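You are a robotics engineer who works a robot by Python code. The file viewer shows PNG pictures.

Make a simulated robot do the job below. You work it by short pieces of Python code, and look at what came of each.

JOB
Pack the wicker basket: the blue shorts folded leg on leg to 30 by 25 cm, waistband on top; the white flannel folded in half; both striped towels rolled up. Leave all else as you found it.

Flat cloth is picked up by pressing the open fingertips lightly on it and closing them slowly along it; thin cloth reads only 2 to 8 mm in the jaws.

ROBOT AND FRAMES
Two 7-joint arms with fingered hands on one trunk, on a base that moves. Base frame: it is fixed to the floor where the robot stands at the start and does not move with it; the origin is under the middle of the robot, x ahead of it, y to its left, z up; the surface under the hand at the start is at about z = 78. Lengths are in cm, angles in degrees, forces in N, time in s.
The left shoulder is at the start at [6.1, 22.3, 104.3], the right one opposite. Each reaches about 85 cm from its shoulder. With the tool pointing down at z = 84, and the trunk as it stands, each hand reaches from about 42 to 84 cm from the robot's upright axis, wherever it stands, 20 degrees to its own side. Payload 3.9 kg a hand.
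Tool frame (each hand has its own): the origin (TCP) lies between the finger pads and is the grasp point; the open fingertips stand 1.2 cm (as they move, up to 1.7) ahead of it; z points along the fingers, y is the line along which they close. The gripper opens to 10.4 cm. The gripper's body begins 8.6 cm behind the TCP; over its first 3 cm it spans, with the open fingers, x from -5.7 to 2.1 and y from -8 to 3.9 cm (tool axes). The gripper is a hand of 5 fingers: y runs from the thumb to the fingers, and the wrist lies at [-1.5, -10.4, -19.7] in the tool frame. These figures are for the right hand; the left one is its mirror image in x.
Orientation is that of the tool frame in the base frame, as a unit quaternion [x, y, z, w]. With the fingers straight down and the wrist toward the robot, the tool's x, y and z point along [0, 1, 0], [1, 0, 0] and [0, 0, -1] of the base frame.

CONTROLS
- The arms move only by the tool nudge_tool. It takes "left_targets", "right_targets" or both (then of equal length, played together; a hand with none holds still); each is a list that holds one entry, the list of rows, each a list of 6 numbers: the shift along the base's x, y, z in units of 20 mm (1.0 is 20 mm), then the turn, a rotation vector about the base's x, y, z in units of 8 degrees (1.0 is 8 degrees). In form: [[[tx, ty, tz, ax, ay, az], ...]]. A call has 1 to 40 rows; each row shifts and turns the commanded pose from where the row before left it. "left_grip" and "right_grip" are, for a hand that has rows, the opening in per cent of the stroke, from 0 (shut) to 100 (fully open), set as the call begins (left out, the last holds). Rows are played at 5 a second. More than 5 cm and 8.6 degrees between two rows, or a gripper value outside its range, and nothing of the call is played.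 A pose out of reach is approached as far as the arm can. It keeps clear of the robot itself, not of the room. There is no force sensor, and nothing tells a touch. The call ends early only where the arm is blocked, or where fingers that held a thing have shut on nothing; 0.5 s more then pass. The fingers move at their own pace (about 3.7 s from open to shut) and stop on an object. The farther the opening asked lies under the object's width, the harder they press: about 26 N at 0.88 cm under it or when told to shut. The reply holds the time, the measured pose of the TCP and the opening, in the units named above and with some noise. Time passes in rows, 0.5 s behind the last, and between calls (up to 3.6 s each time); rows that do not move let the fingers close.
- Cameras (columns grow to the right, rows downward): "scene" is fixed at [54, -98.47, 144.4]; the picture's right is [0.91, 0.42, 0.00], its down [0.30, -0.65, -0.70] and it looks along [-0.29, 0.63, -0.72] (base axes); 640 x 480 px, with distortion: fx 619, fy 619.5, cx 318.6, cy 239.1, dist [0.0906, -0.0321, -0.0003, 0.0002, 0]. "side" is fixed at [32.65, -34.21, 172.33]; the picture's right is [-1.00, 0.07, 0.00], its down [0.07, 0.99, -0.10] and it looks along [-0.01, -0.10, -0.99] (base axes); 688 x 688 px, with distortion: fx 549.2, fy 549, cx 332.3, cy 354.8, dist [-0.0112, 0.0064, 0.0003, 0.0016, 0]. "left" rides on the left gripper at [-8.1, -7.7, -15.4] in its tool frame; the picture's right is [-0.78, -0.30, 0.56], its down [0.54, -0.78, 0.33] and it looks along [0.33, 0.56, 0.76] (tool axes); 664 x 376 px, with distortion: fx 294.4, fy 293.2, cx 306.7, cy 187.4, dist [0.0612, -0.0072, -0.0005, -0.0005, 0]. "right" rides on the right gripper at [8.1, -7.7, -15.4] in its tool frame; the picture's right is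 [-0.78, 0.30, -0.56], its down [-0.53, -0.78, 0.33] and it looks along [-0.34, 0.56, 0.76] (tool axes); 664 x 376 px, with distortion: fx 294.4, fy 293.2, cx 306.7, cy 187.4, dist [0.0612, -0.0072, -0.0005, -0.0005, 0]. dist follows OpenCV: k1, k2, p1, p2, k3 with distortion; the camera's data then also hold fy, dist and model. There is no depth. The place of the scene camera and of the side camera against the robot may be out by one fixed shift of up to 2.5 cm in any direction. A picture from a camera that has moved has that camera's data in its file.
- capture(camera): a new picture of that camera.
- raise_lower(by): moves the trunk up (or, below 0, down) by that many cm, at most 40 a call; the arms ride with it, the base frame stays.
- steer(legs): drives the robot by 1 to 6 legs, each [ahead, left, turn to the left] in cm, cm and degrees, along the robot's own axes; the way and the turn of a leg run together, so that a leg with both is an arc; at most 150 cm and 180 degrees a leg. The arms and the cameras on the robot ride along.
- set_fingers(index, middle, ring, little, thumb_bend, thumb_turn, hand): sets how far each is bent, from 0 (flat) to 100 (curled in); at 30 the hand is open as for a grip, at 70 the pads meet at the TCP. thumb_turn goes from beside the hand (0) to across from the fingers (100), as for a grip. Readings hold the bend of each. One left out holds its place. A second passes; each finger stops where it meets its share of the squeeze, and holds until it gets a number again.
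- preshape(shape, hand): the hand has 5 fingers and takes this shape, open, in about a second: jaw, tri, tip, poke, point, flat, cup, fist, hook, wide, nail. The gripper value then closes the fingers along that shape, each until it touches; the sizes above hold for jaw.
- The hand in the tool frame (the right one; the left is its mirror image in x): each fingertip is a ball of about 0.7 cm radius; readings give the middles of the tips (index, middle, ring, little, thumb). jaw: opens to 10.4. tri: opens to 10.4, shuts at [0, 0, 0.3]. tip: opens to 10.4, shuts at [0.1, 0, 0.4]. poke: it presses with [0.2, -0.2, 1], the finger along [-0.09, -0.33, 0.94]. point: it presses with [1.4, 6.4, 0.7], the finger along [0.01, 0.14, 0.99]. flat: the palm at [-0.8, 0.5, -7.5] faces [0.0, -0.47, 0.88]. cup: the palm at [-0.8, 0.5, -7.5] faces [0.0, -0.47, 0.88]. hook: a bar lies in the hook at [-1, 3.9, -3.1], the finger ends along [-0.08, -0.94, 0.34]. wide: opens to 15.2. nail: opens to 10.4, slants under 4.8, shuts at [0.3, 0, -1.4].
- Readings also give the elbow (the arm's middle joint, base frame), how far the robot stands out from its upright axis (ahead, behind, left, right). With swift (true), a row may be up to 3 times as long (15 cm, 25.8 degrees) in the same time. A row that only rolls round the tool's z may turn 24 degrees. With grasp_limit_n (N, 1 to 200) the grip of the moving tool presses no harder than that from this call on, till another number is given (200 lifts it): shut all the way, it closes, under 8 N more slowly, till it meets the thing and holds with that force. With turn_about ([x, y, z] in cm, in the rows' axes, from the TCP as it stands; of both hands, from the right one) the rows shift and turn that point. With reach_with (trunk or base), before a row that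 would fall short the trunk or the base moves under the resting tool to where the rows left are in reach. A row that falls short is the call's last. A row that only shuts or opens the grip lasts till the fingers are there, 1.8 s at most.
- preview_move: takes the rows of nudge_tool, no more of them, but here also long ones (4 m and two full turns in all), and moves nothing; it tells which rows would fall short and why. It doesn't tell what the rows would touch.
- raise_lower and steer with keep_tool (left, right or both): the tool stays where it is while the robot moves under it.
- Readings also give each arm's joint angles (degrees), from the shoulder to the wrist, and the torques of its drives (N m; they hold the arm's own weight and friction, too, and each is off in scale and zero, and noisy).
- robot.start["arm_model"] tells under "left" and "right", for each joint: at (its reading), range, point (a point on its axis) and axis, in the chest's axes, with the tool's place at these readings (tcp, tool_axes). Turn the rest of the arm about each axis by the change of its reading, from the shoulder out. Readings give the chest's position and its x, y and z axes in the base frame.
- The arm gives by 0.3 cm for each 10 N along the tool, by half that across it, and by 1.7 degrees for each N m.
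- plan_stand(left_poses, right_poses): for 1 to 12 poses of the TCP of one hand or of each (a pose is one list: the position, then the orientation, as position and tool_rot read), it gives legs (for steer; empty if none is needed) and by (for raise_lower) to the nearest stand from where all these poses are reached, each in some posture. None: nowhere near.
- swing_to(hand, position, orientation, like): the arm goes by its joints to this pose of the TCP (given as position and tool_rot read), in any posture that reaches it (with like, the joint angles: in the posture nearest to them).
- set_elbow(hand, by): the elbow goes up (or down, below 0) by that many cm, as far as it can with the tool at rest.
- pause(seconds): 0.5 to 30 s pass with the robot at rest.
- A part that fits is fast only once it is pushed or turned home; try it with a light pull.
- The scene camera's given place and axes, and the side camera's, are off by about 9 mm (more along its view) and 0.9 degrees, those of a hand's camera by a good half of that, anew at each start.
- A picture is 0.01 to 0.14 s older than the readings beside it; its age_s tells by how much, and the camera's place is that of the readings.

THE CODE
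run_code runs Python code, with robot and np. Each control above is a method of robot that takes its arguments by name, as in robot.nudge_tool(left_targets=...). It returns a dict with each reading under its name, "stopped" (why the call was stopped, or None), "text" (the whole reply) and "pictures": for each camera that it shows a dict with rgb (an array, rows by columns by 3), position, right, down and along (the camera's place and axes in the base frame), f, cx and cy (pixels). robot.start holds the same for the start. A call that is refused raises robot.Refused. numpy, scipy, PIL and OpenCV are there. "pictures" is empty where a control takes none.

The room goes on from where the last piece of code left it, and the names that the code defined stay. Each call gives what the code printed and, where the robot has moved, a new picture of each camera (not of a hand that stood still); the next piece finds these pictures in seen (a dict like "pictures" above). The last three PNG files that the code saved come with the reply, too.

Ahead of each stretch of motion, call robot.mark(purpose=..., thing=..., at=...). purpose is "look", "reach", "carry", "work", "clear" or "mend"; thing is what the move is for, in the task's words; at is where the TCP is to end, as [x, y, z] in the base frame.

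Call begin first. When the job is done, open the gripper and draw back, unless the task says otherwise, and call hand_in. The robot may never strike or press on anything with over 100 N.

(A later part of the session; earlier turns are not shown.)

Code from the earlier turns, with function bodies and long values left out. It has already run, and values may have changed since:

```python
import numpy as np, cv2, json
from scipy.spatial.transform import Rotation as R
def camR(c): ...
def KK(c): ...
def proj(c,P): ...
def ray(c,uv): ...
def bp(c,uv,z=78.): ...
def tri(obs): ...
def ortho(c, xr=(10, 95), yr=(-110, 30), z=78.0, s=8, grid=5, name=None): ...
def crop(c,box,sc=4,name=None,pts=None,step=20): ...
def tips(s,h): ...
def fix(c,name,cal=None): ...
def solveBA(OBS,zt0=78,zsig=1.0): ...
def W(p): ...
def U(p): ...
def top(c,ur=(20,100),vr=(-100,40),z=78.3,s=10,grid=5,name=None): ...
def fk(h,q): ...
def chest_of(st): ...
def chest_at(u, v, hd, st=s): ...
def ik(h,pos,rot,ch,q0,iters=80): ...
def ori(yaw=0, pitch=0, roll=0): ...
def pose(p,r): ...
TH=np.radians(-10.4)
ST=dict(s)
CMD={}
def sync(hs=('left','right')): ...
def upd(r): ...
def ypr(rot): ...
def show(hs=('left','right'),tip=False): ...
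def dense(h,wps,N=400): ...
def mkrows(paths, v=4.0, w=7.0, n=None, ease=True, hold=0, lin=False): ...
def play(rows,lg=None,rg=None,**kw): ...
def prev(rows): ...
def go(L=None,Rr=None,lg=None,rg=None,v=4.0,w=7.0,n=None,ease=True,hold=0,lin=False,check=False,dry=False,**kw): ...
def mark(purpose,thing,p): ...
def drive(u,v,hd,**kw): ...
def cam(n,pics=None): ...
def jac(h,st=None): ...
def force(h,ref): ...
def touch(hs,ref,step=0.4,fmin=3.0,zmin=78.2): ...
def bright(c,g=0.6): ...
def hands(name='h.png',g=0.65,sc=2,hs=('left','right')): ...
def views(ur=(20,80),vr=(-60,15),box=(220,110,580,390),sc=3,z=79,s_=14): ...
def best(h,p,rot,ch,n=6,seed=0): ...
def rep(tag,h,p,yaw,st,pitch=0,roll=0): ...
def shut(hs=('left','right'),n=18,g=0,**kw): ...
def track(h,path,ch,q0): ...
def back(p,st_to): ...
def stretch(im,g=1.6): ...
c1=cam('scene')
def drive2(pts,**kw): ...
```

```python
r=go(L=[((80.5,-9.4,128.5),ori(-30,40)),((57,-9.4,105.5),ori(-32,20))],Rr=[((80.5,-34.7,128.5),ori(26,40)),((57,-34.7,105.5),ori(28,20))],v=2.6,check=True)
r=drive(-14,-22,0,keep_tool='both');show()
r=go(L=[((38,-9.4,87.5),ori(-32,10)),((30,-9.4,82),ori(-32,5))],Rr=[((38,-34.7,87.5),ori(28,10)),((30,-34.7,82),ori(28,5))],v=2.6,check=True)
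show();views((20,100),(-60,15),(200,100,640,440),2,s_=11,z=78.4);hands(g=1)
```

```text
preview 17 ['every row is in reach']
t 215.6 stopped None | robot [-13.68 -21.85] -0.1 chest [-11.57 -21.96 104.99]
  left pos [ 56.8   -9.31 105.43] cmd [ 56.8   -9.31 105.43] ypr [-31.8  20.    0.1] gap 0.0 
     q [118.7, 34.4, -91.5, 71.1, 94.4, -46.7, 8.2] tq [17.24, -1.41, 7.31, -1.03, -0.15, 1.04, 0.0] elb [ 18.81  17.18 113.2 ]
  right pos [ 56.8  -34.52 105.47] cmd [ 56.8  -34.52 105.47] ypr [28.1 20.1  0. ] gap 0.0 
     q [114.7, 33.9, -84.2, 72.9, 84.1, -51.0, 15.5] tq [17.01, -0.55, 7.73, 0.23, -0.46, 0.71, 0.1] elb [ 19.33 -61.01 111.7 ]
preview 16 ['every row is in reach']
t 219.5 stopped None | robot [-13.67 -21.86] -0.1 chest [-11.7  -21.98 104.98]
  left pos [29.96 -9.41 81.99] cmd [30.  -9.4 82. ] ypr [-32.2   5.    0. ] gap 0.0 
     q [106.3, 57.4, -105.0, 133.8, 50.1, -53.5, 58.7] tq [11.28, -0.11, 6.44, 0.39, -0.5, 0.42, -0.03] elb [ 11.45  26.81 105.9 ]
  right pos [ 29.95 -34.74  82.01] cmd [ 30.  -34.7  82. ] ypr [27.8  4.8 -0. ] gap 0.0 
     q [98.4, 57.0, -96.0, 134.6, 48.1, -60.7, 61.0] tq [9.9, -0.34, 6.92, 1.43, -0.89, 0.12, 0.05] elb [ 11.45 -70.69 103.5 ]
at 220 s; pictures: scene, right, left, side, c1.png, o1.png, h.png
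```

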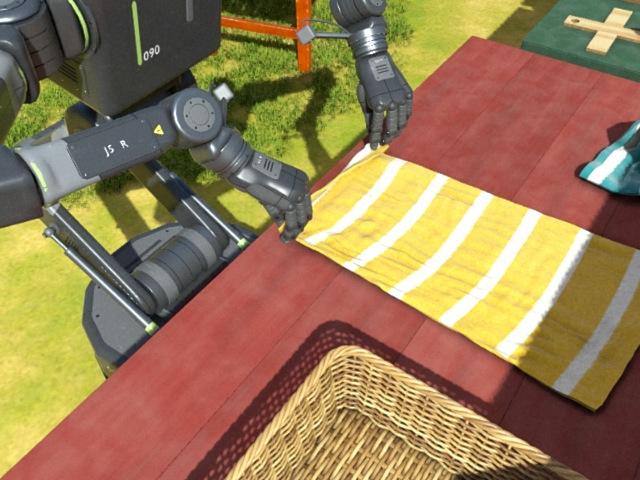

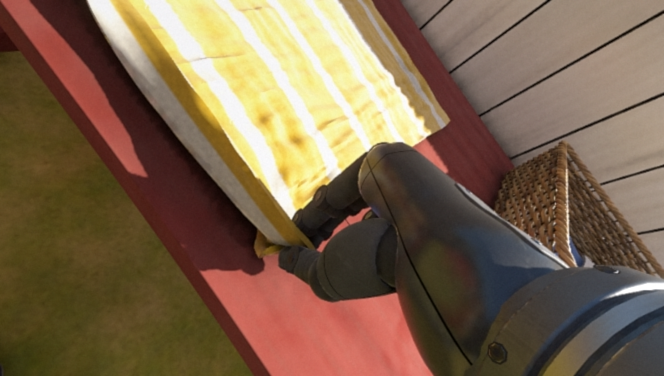

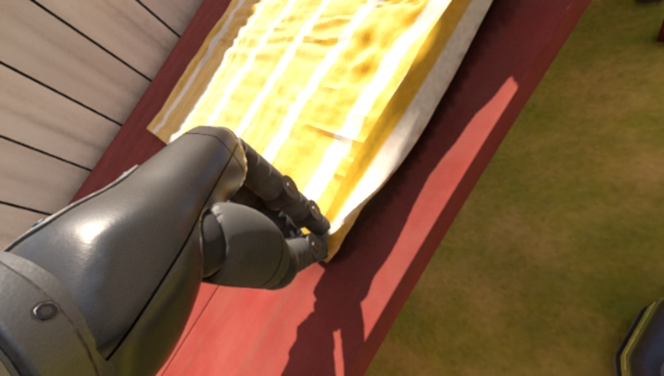

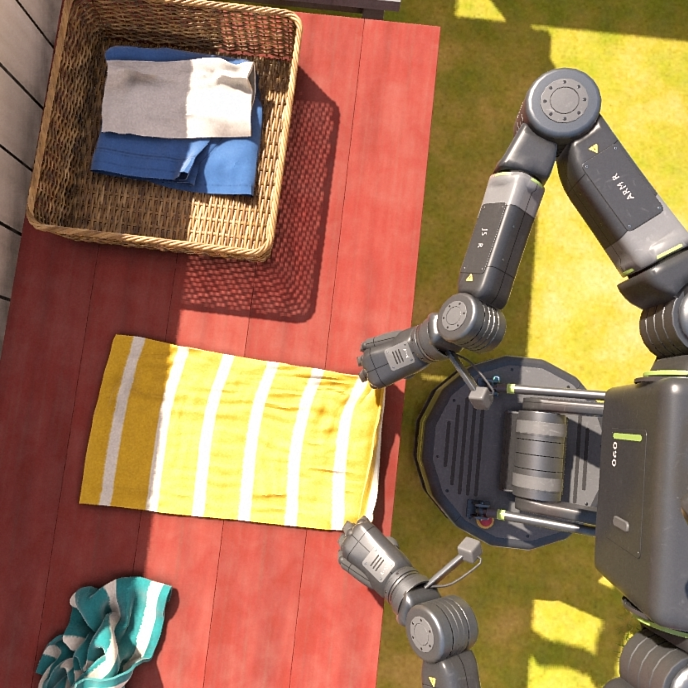

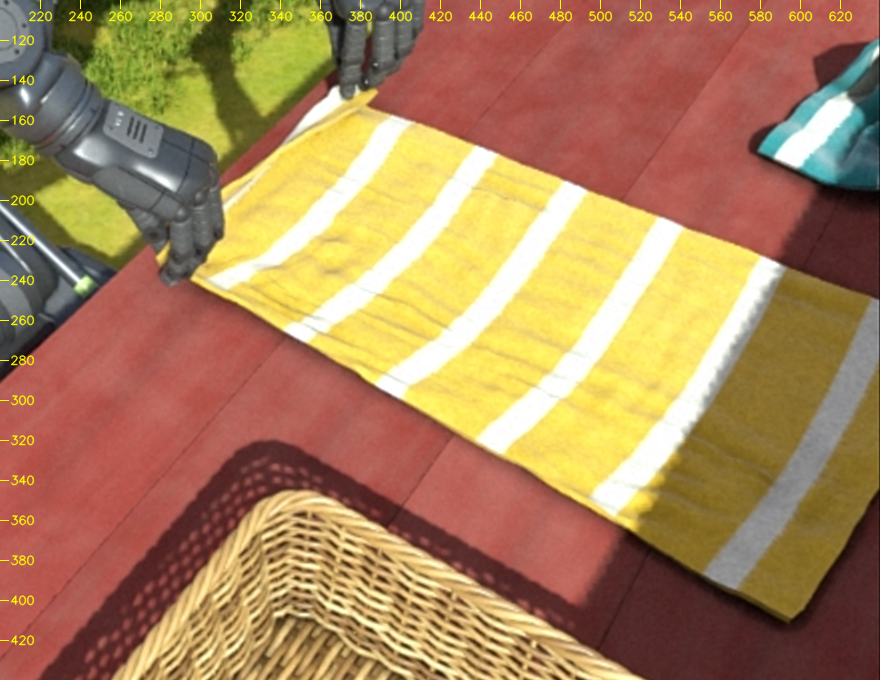

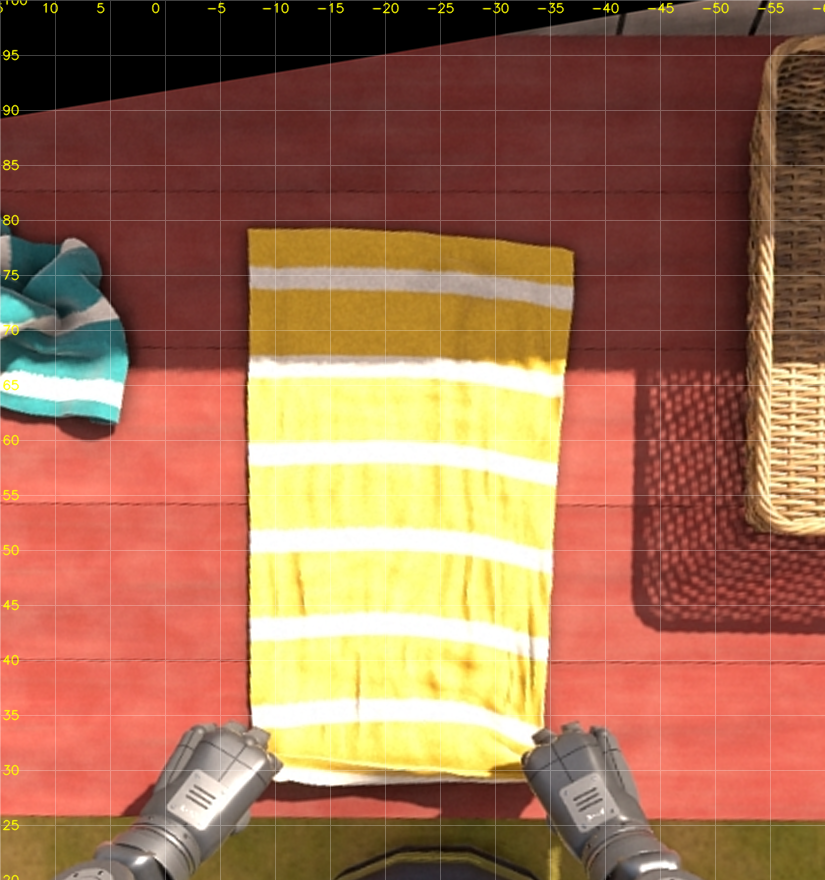

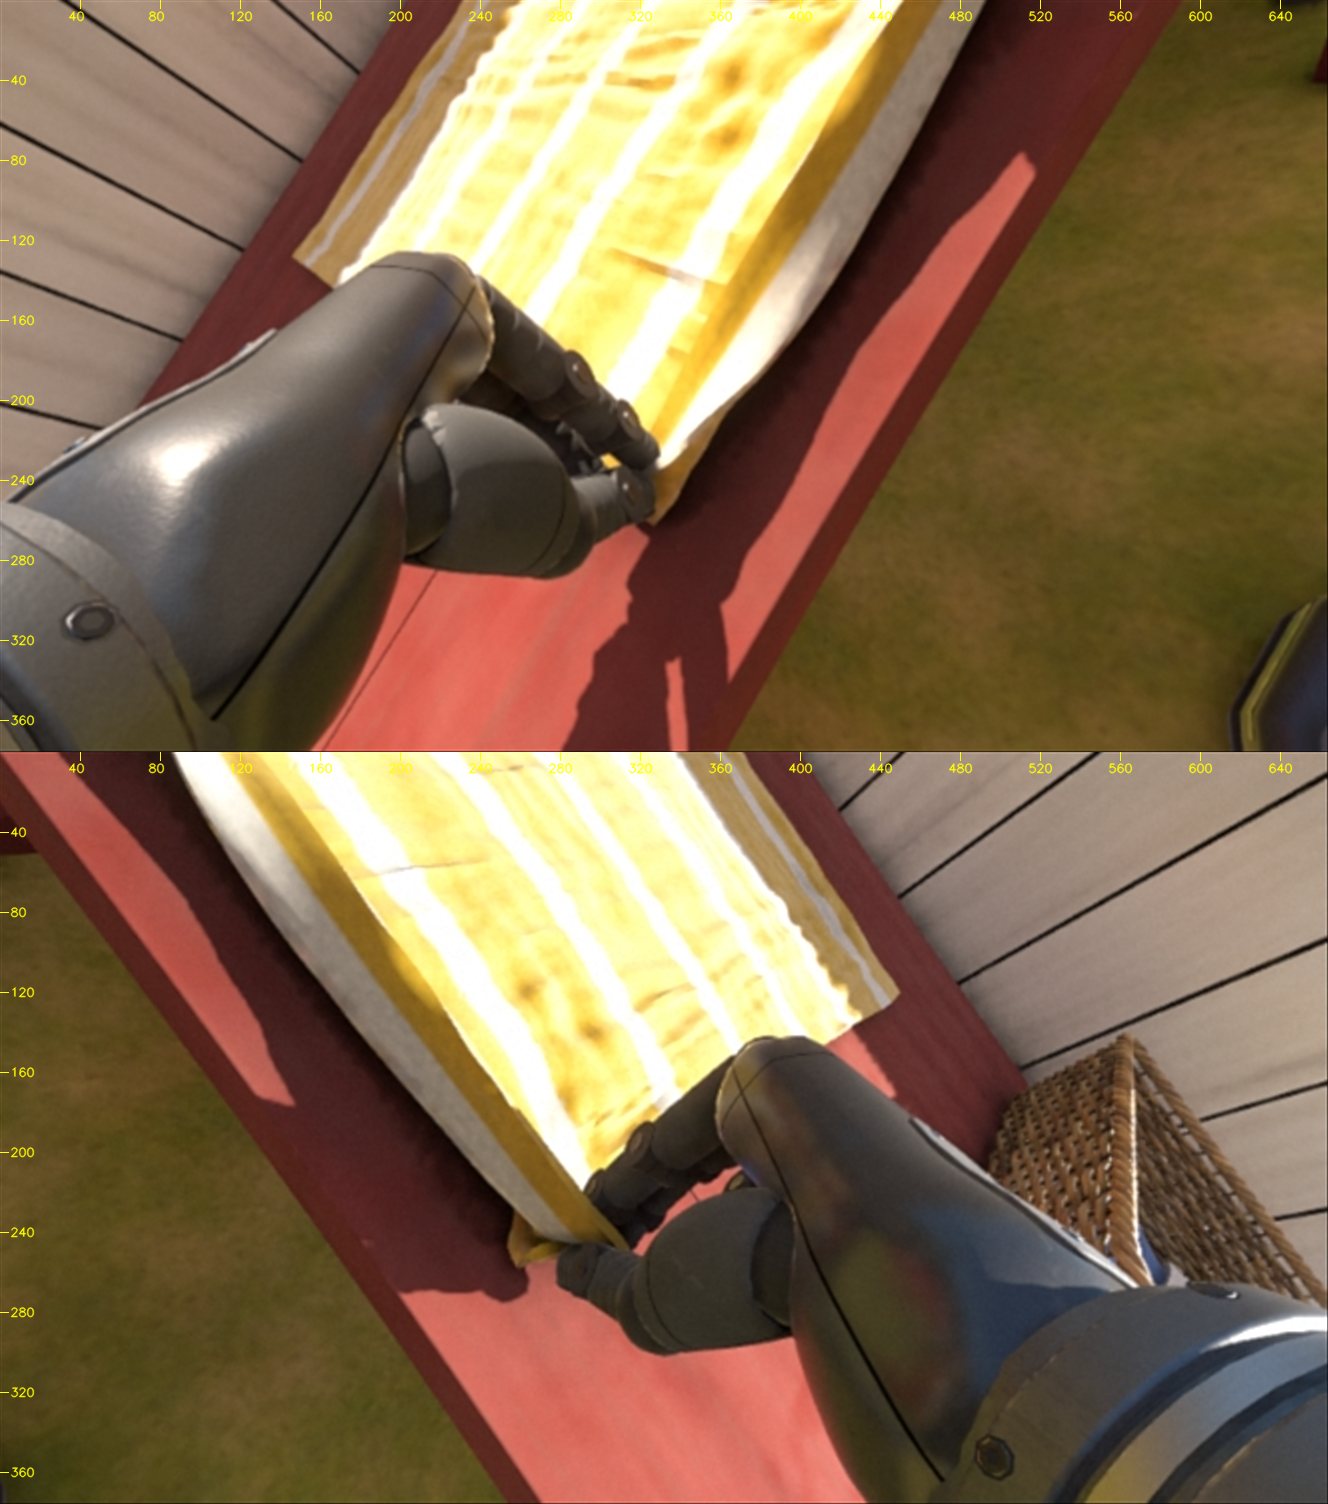

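```python
VAX=W([0,1,0])
def rv(th,rot): return R.from_rotvec(VAX*np.radians(th))*rot
mark('work','yellow striped towel',(34,-34.7,80.3))
oL,oR=CMD['left'][1],CMD['right'][1]
r=go(L=[((32.5,-9.3,82),rv(22,oL)),((34.8,-9.2,80.4),rv(45,oL))],Rr=[((32,-34.8,82),rv(22,oR)),((34,-34.9,80.4),rv(45,oR))],v=1.2,w=6,check=True)
show(tip=True);views((20,60),(-50,5),(230,100,460,300),4,s_=18,z=79.5);hands(g=1.2)
```

```text
preview 9 ['every row is in reach']
t 221.8 stopped None | robot [-13.67 -21.86] -0.1 chest [-11.63 -21.99 105.06]
  left pos [34.75 -9.29 80.47] cmd [34.8 -9.2 80.4] ypr [-24.  -35.2 -21.9] gap 0.0 
     q [103.4, 37.9, -101.9, 85.3, 113.8, -70.8, 18.2] tq [15.48, -0.14, 7.1, -0.44, 0.22, 0.02, -0.08] elb [ 19.11  18.86 105.6 ]
     tips [[-0.75, 0.67, 0.56], [1.12, 0.23, 0.47], [2.79, 0.03, 0.07], [4.23, 0.2, -1.23], [-0.04, -0.52, 0.32]] bend [66.0, 71.0, 72.0, 72.0, 70.0, 100.0] 
     tipsW [[34.5, -10.3, 80.0], [35.0, -8.5, 79.6], [35.8, -6.9, 79.4], [37.3, -5.8, 79.7], [34.2, -9.1, 80.5]]
  right pos [ 33.97 -34.84  80.44] cmd [ 34.  -34.9  80.4] ypr [ 20.6 -36.3  19.6] gap 0.0 
     q [99.2, 39.0, -94.8, 88.3, 106.6, -74.9, 25.6] tq [14.56, -0.19, 7.35, 0.47, 0.17, -0.06, -0.08] elb [ 18.65 -63.38 103.8 ]
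     tips [[0.61, 0.47, 0.47], [-0.87, 0.32, 0.46], [-2.64, -0.04, 0.01], [-4.2, 0.18, -1.31], [0.32, -0.96, 0.29]] bend [69.0, 70.0, 72.0, 72.0, 70.0, 100.0] 
     tipsW [[33.8, -34.1, 80.0], [34.2, -35.4, 79.6], [34.8, -37.2, 79.6], [36.3, -38.5, 79.9], [33.0, -35.0, 80.9]]
at 222 s; pictures: scene, right, left, side, c1.png, o1.png, h.png
```

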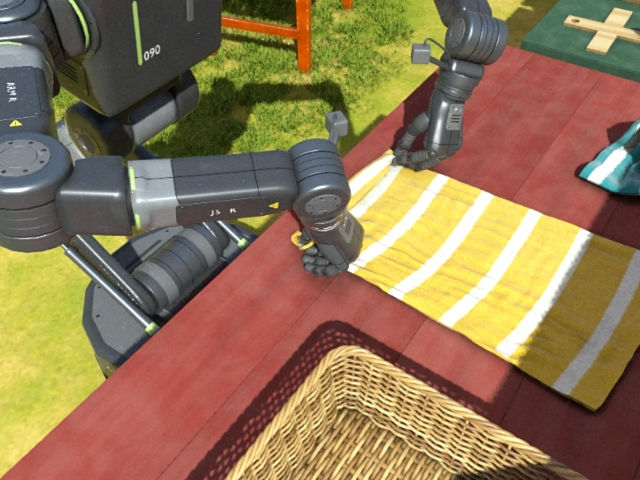

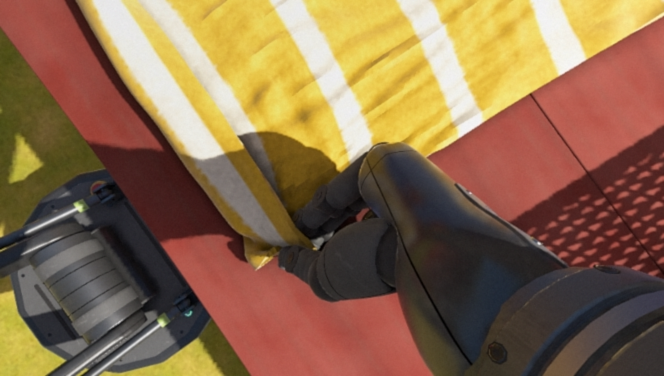

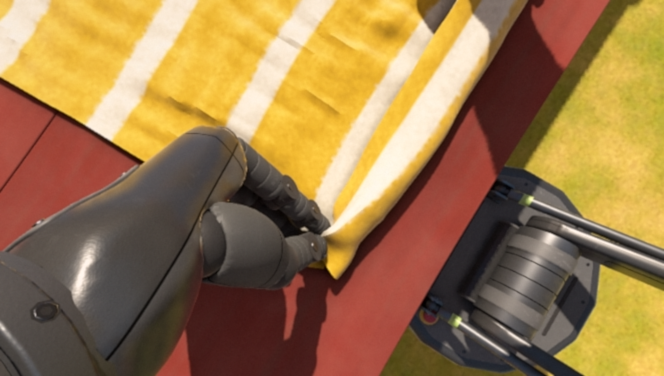

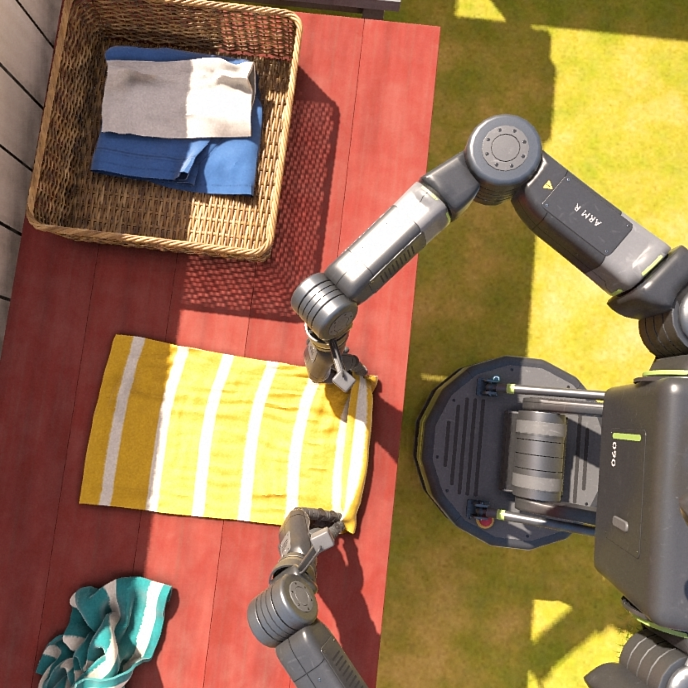

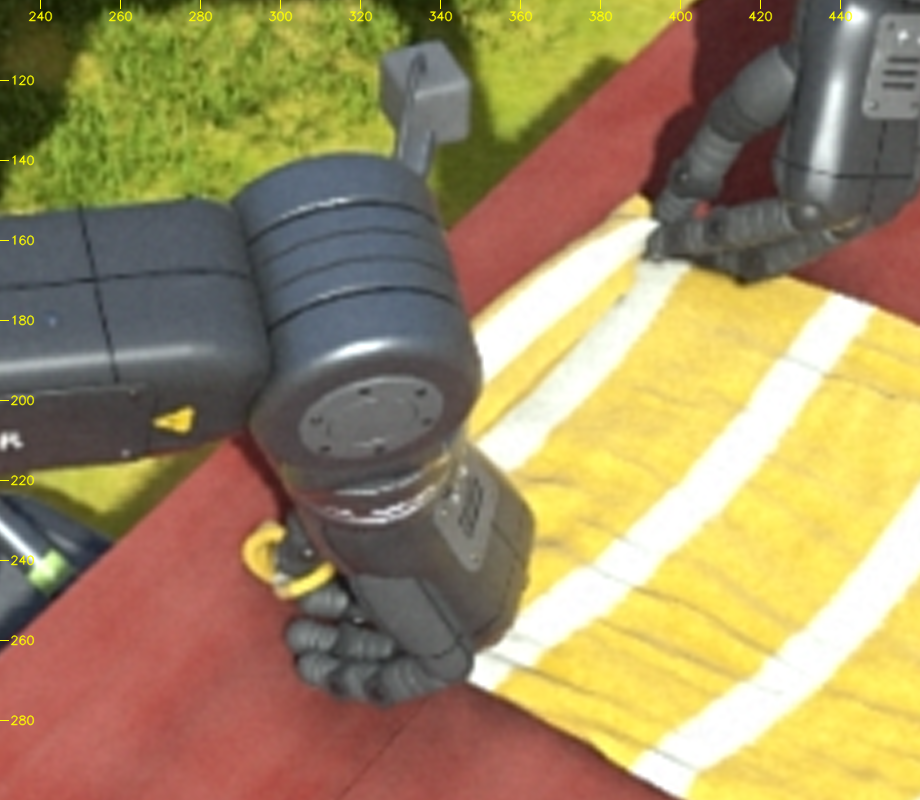

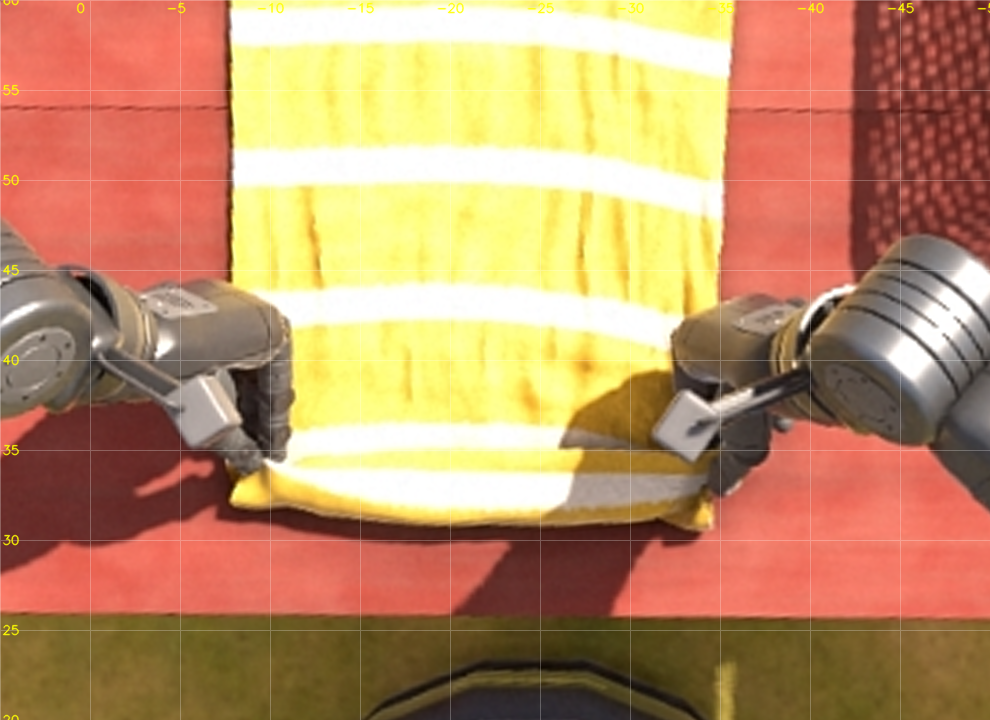

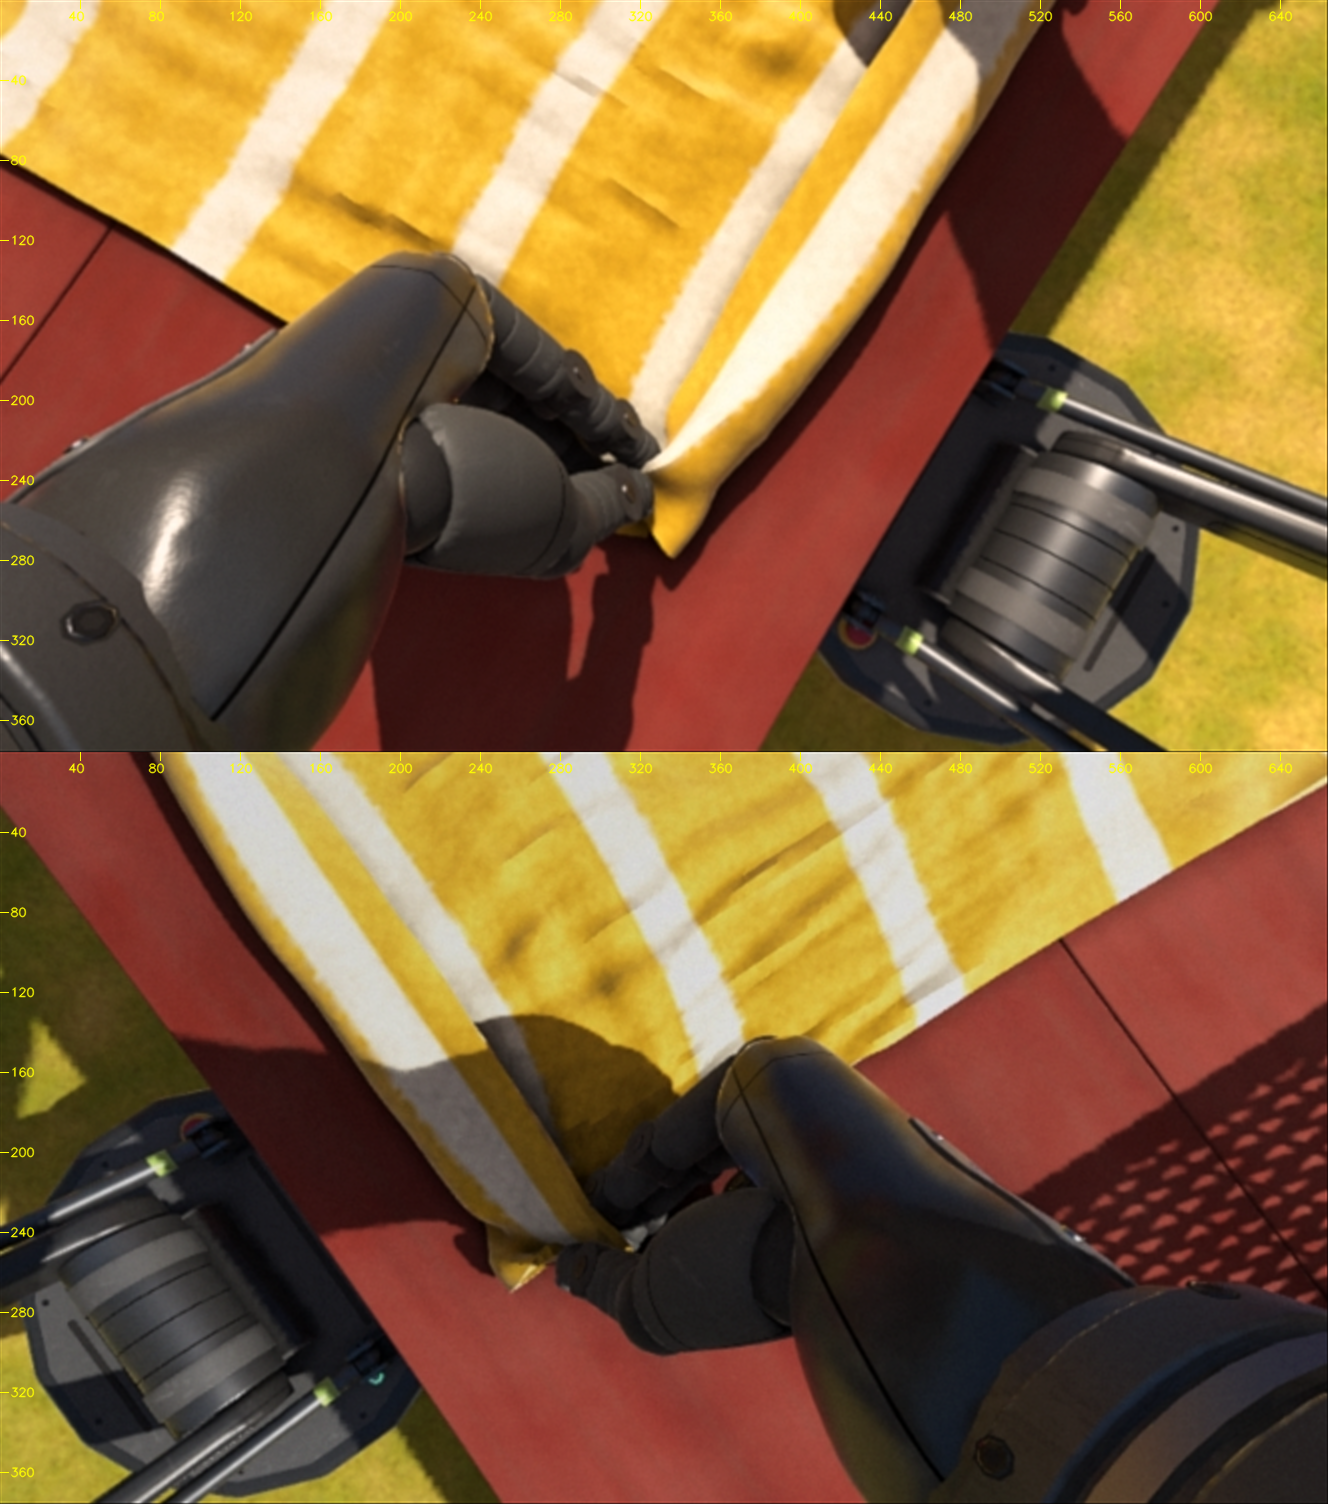

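```python
r=go(L=[((37,-9.2,80.4),rv(25,oL))],Rr=[((36.2,-34.9,80.4),rv(25,oR))],n=4)
r=go(L=[((37.2,-8.2,81.0),rv(15,oL)),((37,-5.5,81.3),rv(10,oL))],Rr=[((36.4,-36,81.0),rv(15,oR)),((36.2,-38.8,81.3),rv(10,oR))],lg=32,rg=32,n=8,ease=False)
show(tip=True);views((20,60),(-50,5),(230,100,460,300),4,s_=18,z=79.5);hands(g=1.2)
```

```text
t 225.2 stopped None | robot [-13.67 -21.86] -0.1 chest [-11.73 -21.98 105.09]
  left pos [36.91 -5.54 81.28] cmd [37.  -5.5 81.3] ypr [-31.7  -3.7  -5.3] gap 3.19 
     q [109.3, 54.4, -107.1, 111.6, 78.9, -47.2, 32.2] tq [12.61, -1.47, 7.71, 0.0, -0.13, 0.61, -0.03] elb [ 12.55  25.79 107.19]
     tips [[-0.6, 2.44, 0.39], [1.07, 2.41, 0.31], [2.83, 2.41, 0.16], [4.26, 2.64, -1.34], [-0.02, -2.53, 0.25]] bend [57.0, 57.0, 57.0, 58.0, 58.0, 100.0] 
     tipsW [[38.6, -7.4, 80.8], [39.5, -5.9, 80.7], [40.4, -4.4, 80.7], [41.5, -3.3, 82.1], [34.7, -4.2, 81.2]]
  right pos [ 36.16 -38.85  81.27] cmd [ 36.2 -38.8  81.3] ypr [27.5 -4.   4.8] gap 3.38 
     q [101.5, 56.0, -97.2, 114.3, 72.6, -54.1, 37.8] tq [11.61, -0.43, 7.78, 0.65, -0.5, 0.37, 0.0] elb [ 11.91 -70.41 104.7 ]
     tips [[0.59, 2.41, 0.3], [-1.11, 2.27, 0.36], [-2.68, 2.45, 0.02], [-4.19, 2.59, -1.26], [0.05, -2.41, 0.19]] bend [58.0, 58.0, 57.0, 57.0, 57.0, 100.0] 
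     tipsW [[38.0, -37.2, 80.9], [38.6, -38.8, 80.7], [39.6, -40.1, 80.9], [40.5, -41.4, 82.0], [34.0, -39.9, 81.3]]
at 225 s; pictures: scene, right, left, side, c1.png, o1.png, h.png
```

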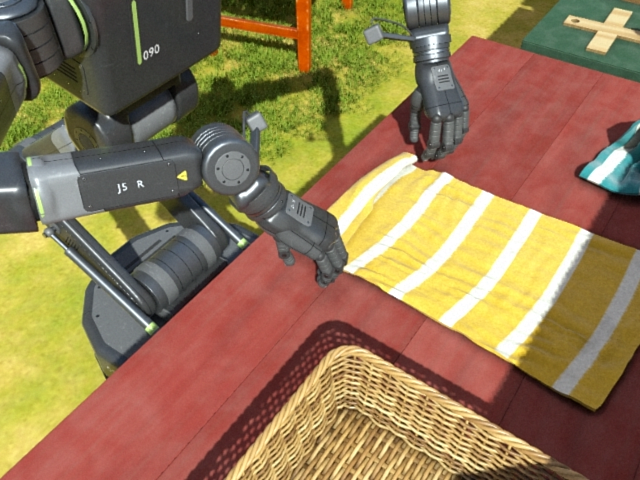

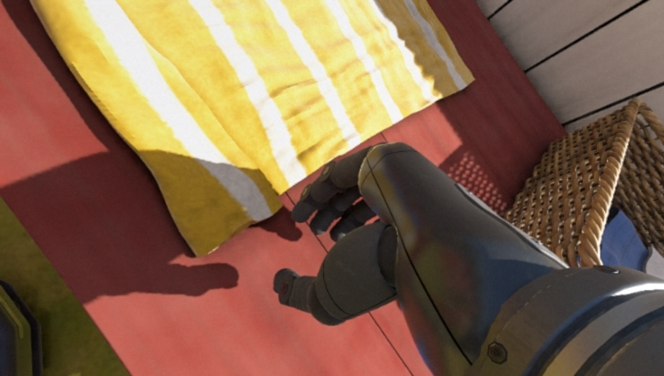

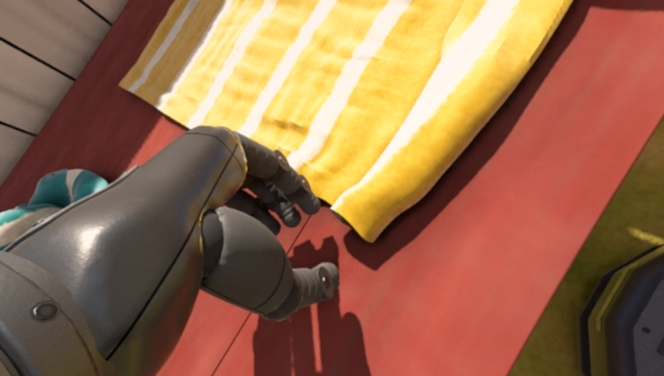

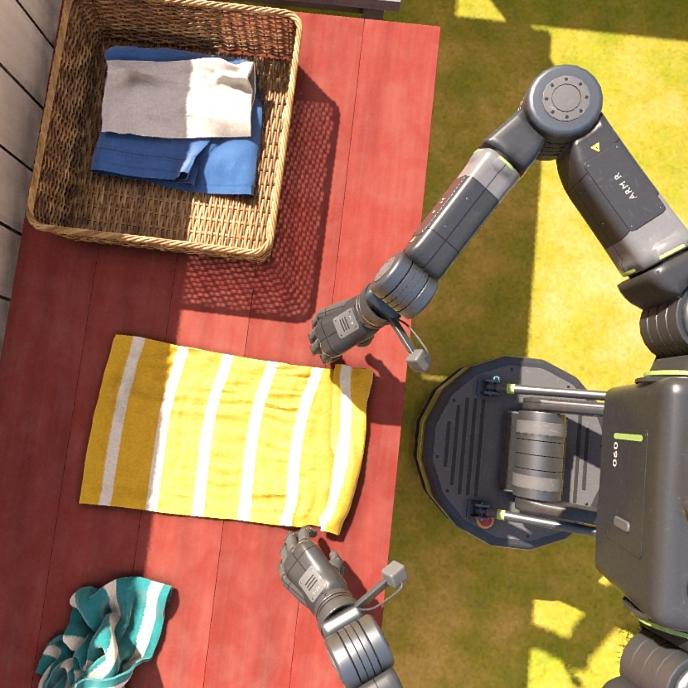

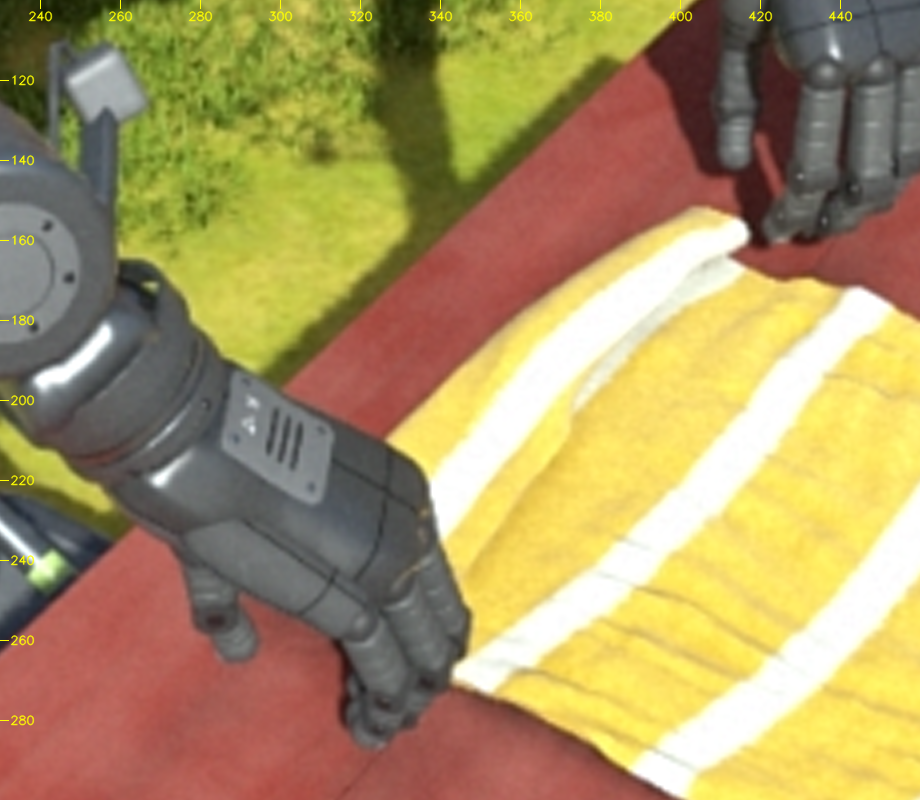

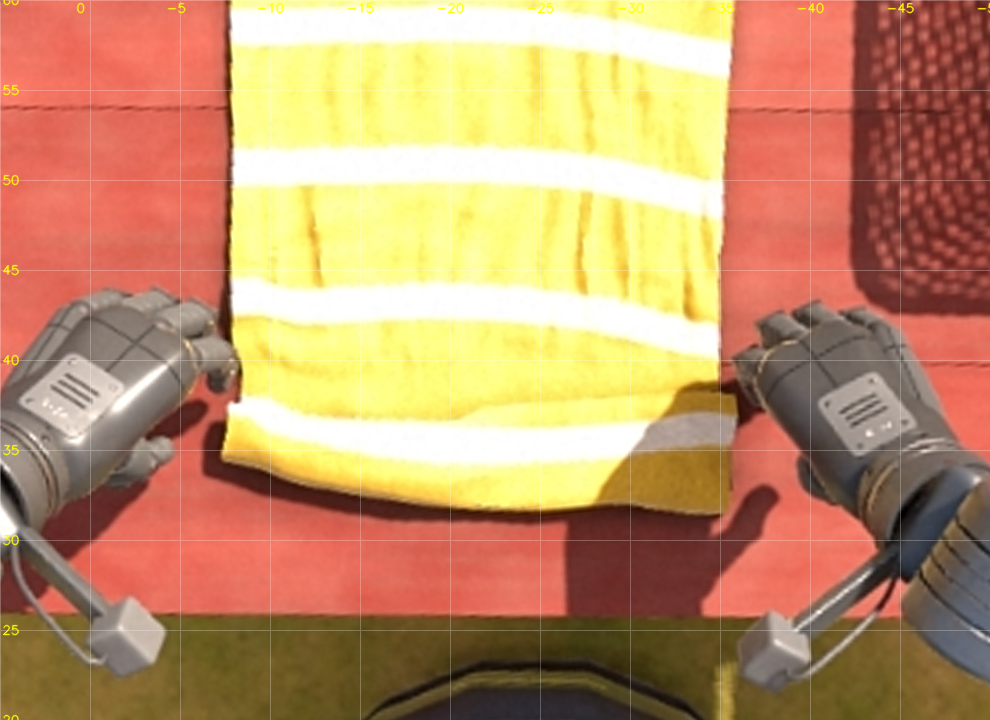

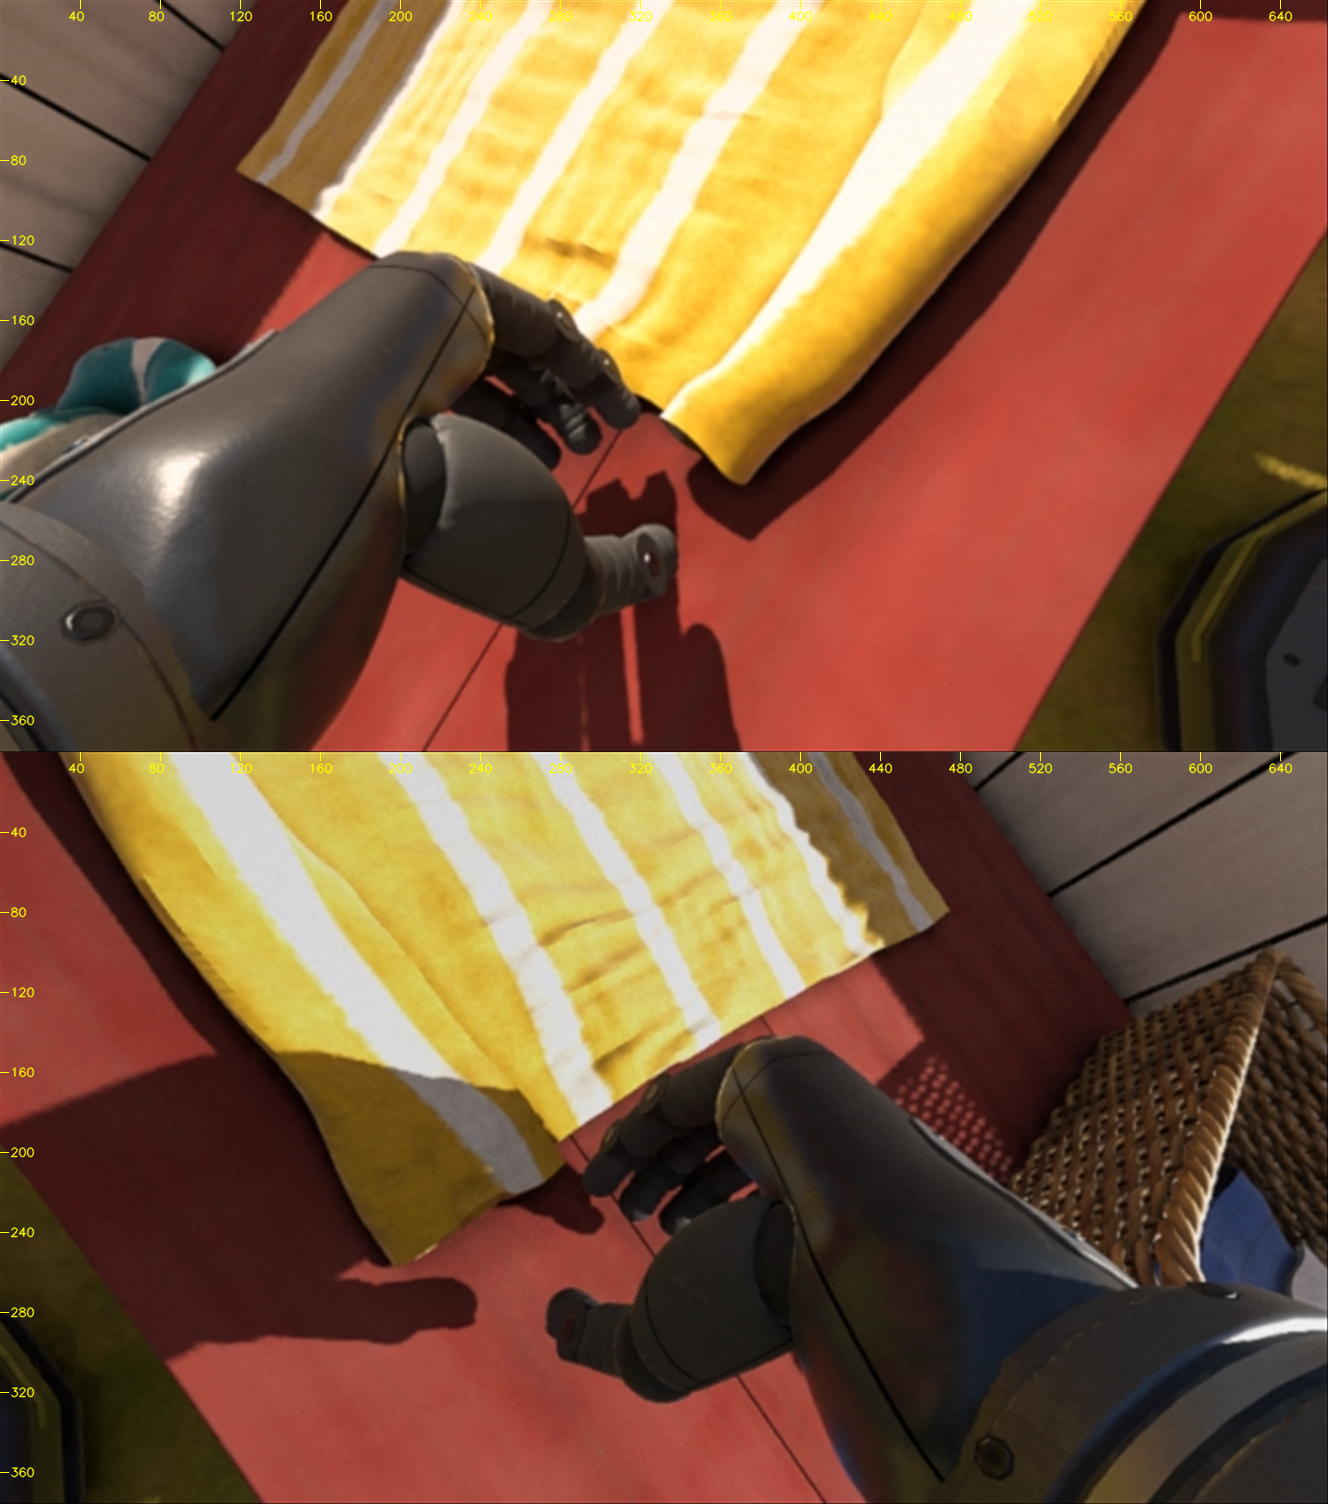

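```python
bL,bR=ori(-16),ori(16)
r=go(L=[((36,-7,84.3),rv(0,ori(-26))),((35,-13.3,84),rv(-16,bL)),((35.2,-13.3,81.3),rv(-20,bL))],
     Rr=[((35,-37,84.3),rv(0,ori(24))),((33.7,-30.3,84),rv(-16,bR)),((33.9,-30.3,81.3),rv(-20,bR))],lg=58,rg=58,v=2.5,check=True)
ref=dict(ST)
r=go(L=[(35.2,-13.3,80.6)],Rr=[(33.9,-30.3,80.6)],n=2);print([force(h,ref) for h in('left','right')])
show(tip=True);views((20,60),(-50,5),(230,100,460,300),4,s_=18,z=79.5);hands(g=1.2)
```

```text
preview 7 ['every row is in reach']
[0.38608596317091104, -0.4028659826386481]
t 227.9 stopped None | robot [-13.67 -21.86] -0.1 chest [-11.69 -21.97 105.04]
  left pos [ 35.13 -13.28  80.62] cmd [ 35.2 -13.3  80.6] ypr [-15.1  19.1   5.3] gap 6.04 
     q [100.8, 40.8, -109.4, 131.0, 19.1, -74.0, 90.7] tq [12.14, 0.61, 6.53, 1.42, -1.05, -0.05, 0.04] elb [ 18.13  20.31 104.  ]
     tips [[-0.67, 3.72, 0.37], [1.18, 3.69, 0.41], [2.75, 3.75, 0.08], [4.22, 3.96, -1.19], [-0.04, -3.85, 0.27]] bend [47.0, 47.0, 47.0, 47.0, 46.0, 100.0] 
     tipsW [[38.4, -14.9, 81.4], [38.9, -13.2, 81.5], [39.3, -11.7, 82.0], [39.4, -10.3, 83.4], [31.7, -12.3, 79.1]]
  right pos [ 33.88 -30.29  80.6 ] cmd [ 33.9 -30.3  80.6] ypr [14.9 19.3 -5.3] gap 5.89 
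     q [93.9, 41.3, -102.7, 133.0, 17.5, -78.3, 86.7] tq [11.18, -0.43, 6.91, 1.71, -1.26, -0.09, 0.01] elb [ 17.63 -64.48 101.2 ]
     tips [[0.59, 3.7, 0.41], [-1.06, 3.7, 0.41], [-2.73, 3.8, -0.02], [-4.14, 3.98, -1.2], [0.0, -3.81, 0.28]] bend [47.0, 47.0, 47.0, 47.0, 47.0, 100.0] 
     tipsW [[37.2, -28.7, 81.4], [37.6, -30.3, 81.5], [38.0, -31.9, 82.1], [38.1, -33.2, 83.4], [30.5, -31.3, 79.1]]
at 228 s; pictures: scene, right, left, side, c1.png, o1.png, h.png
```

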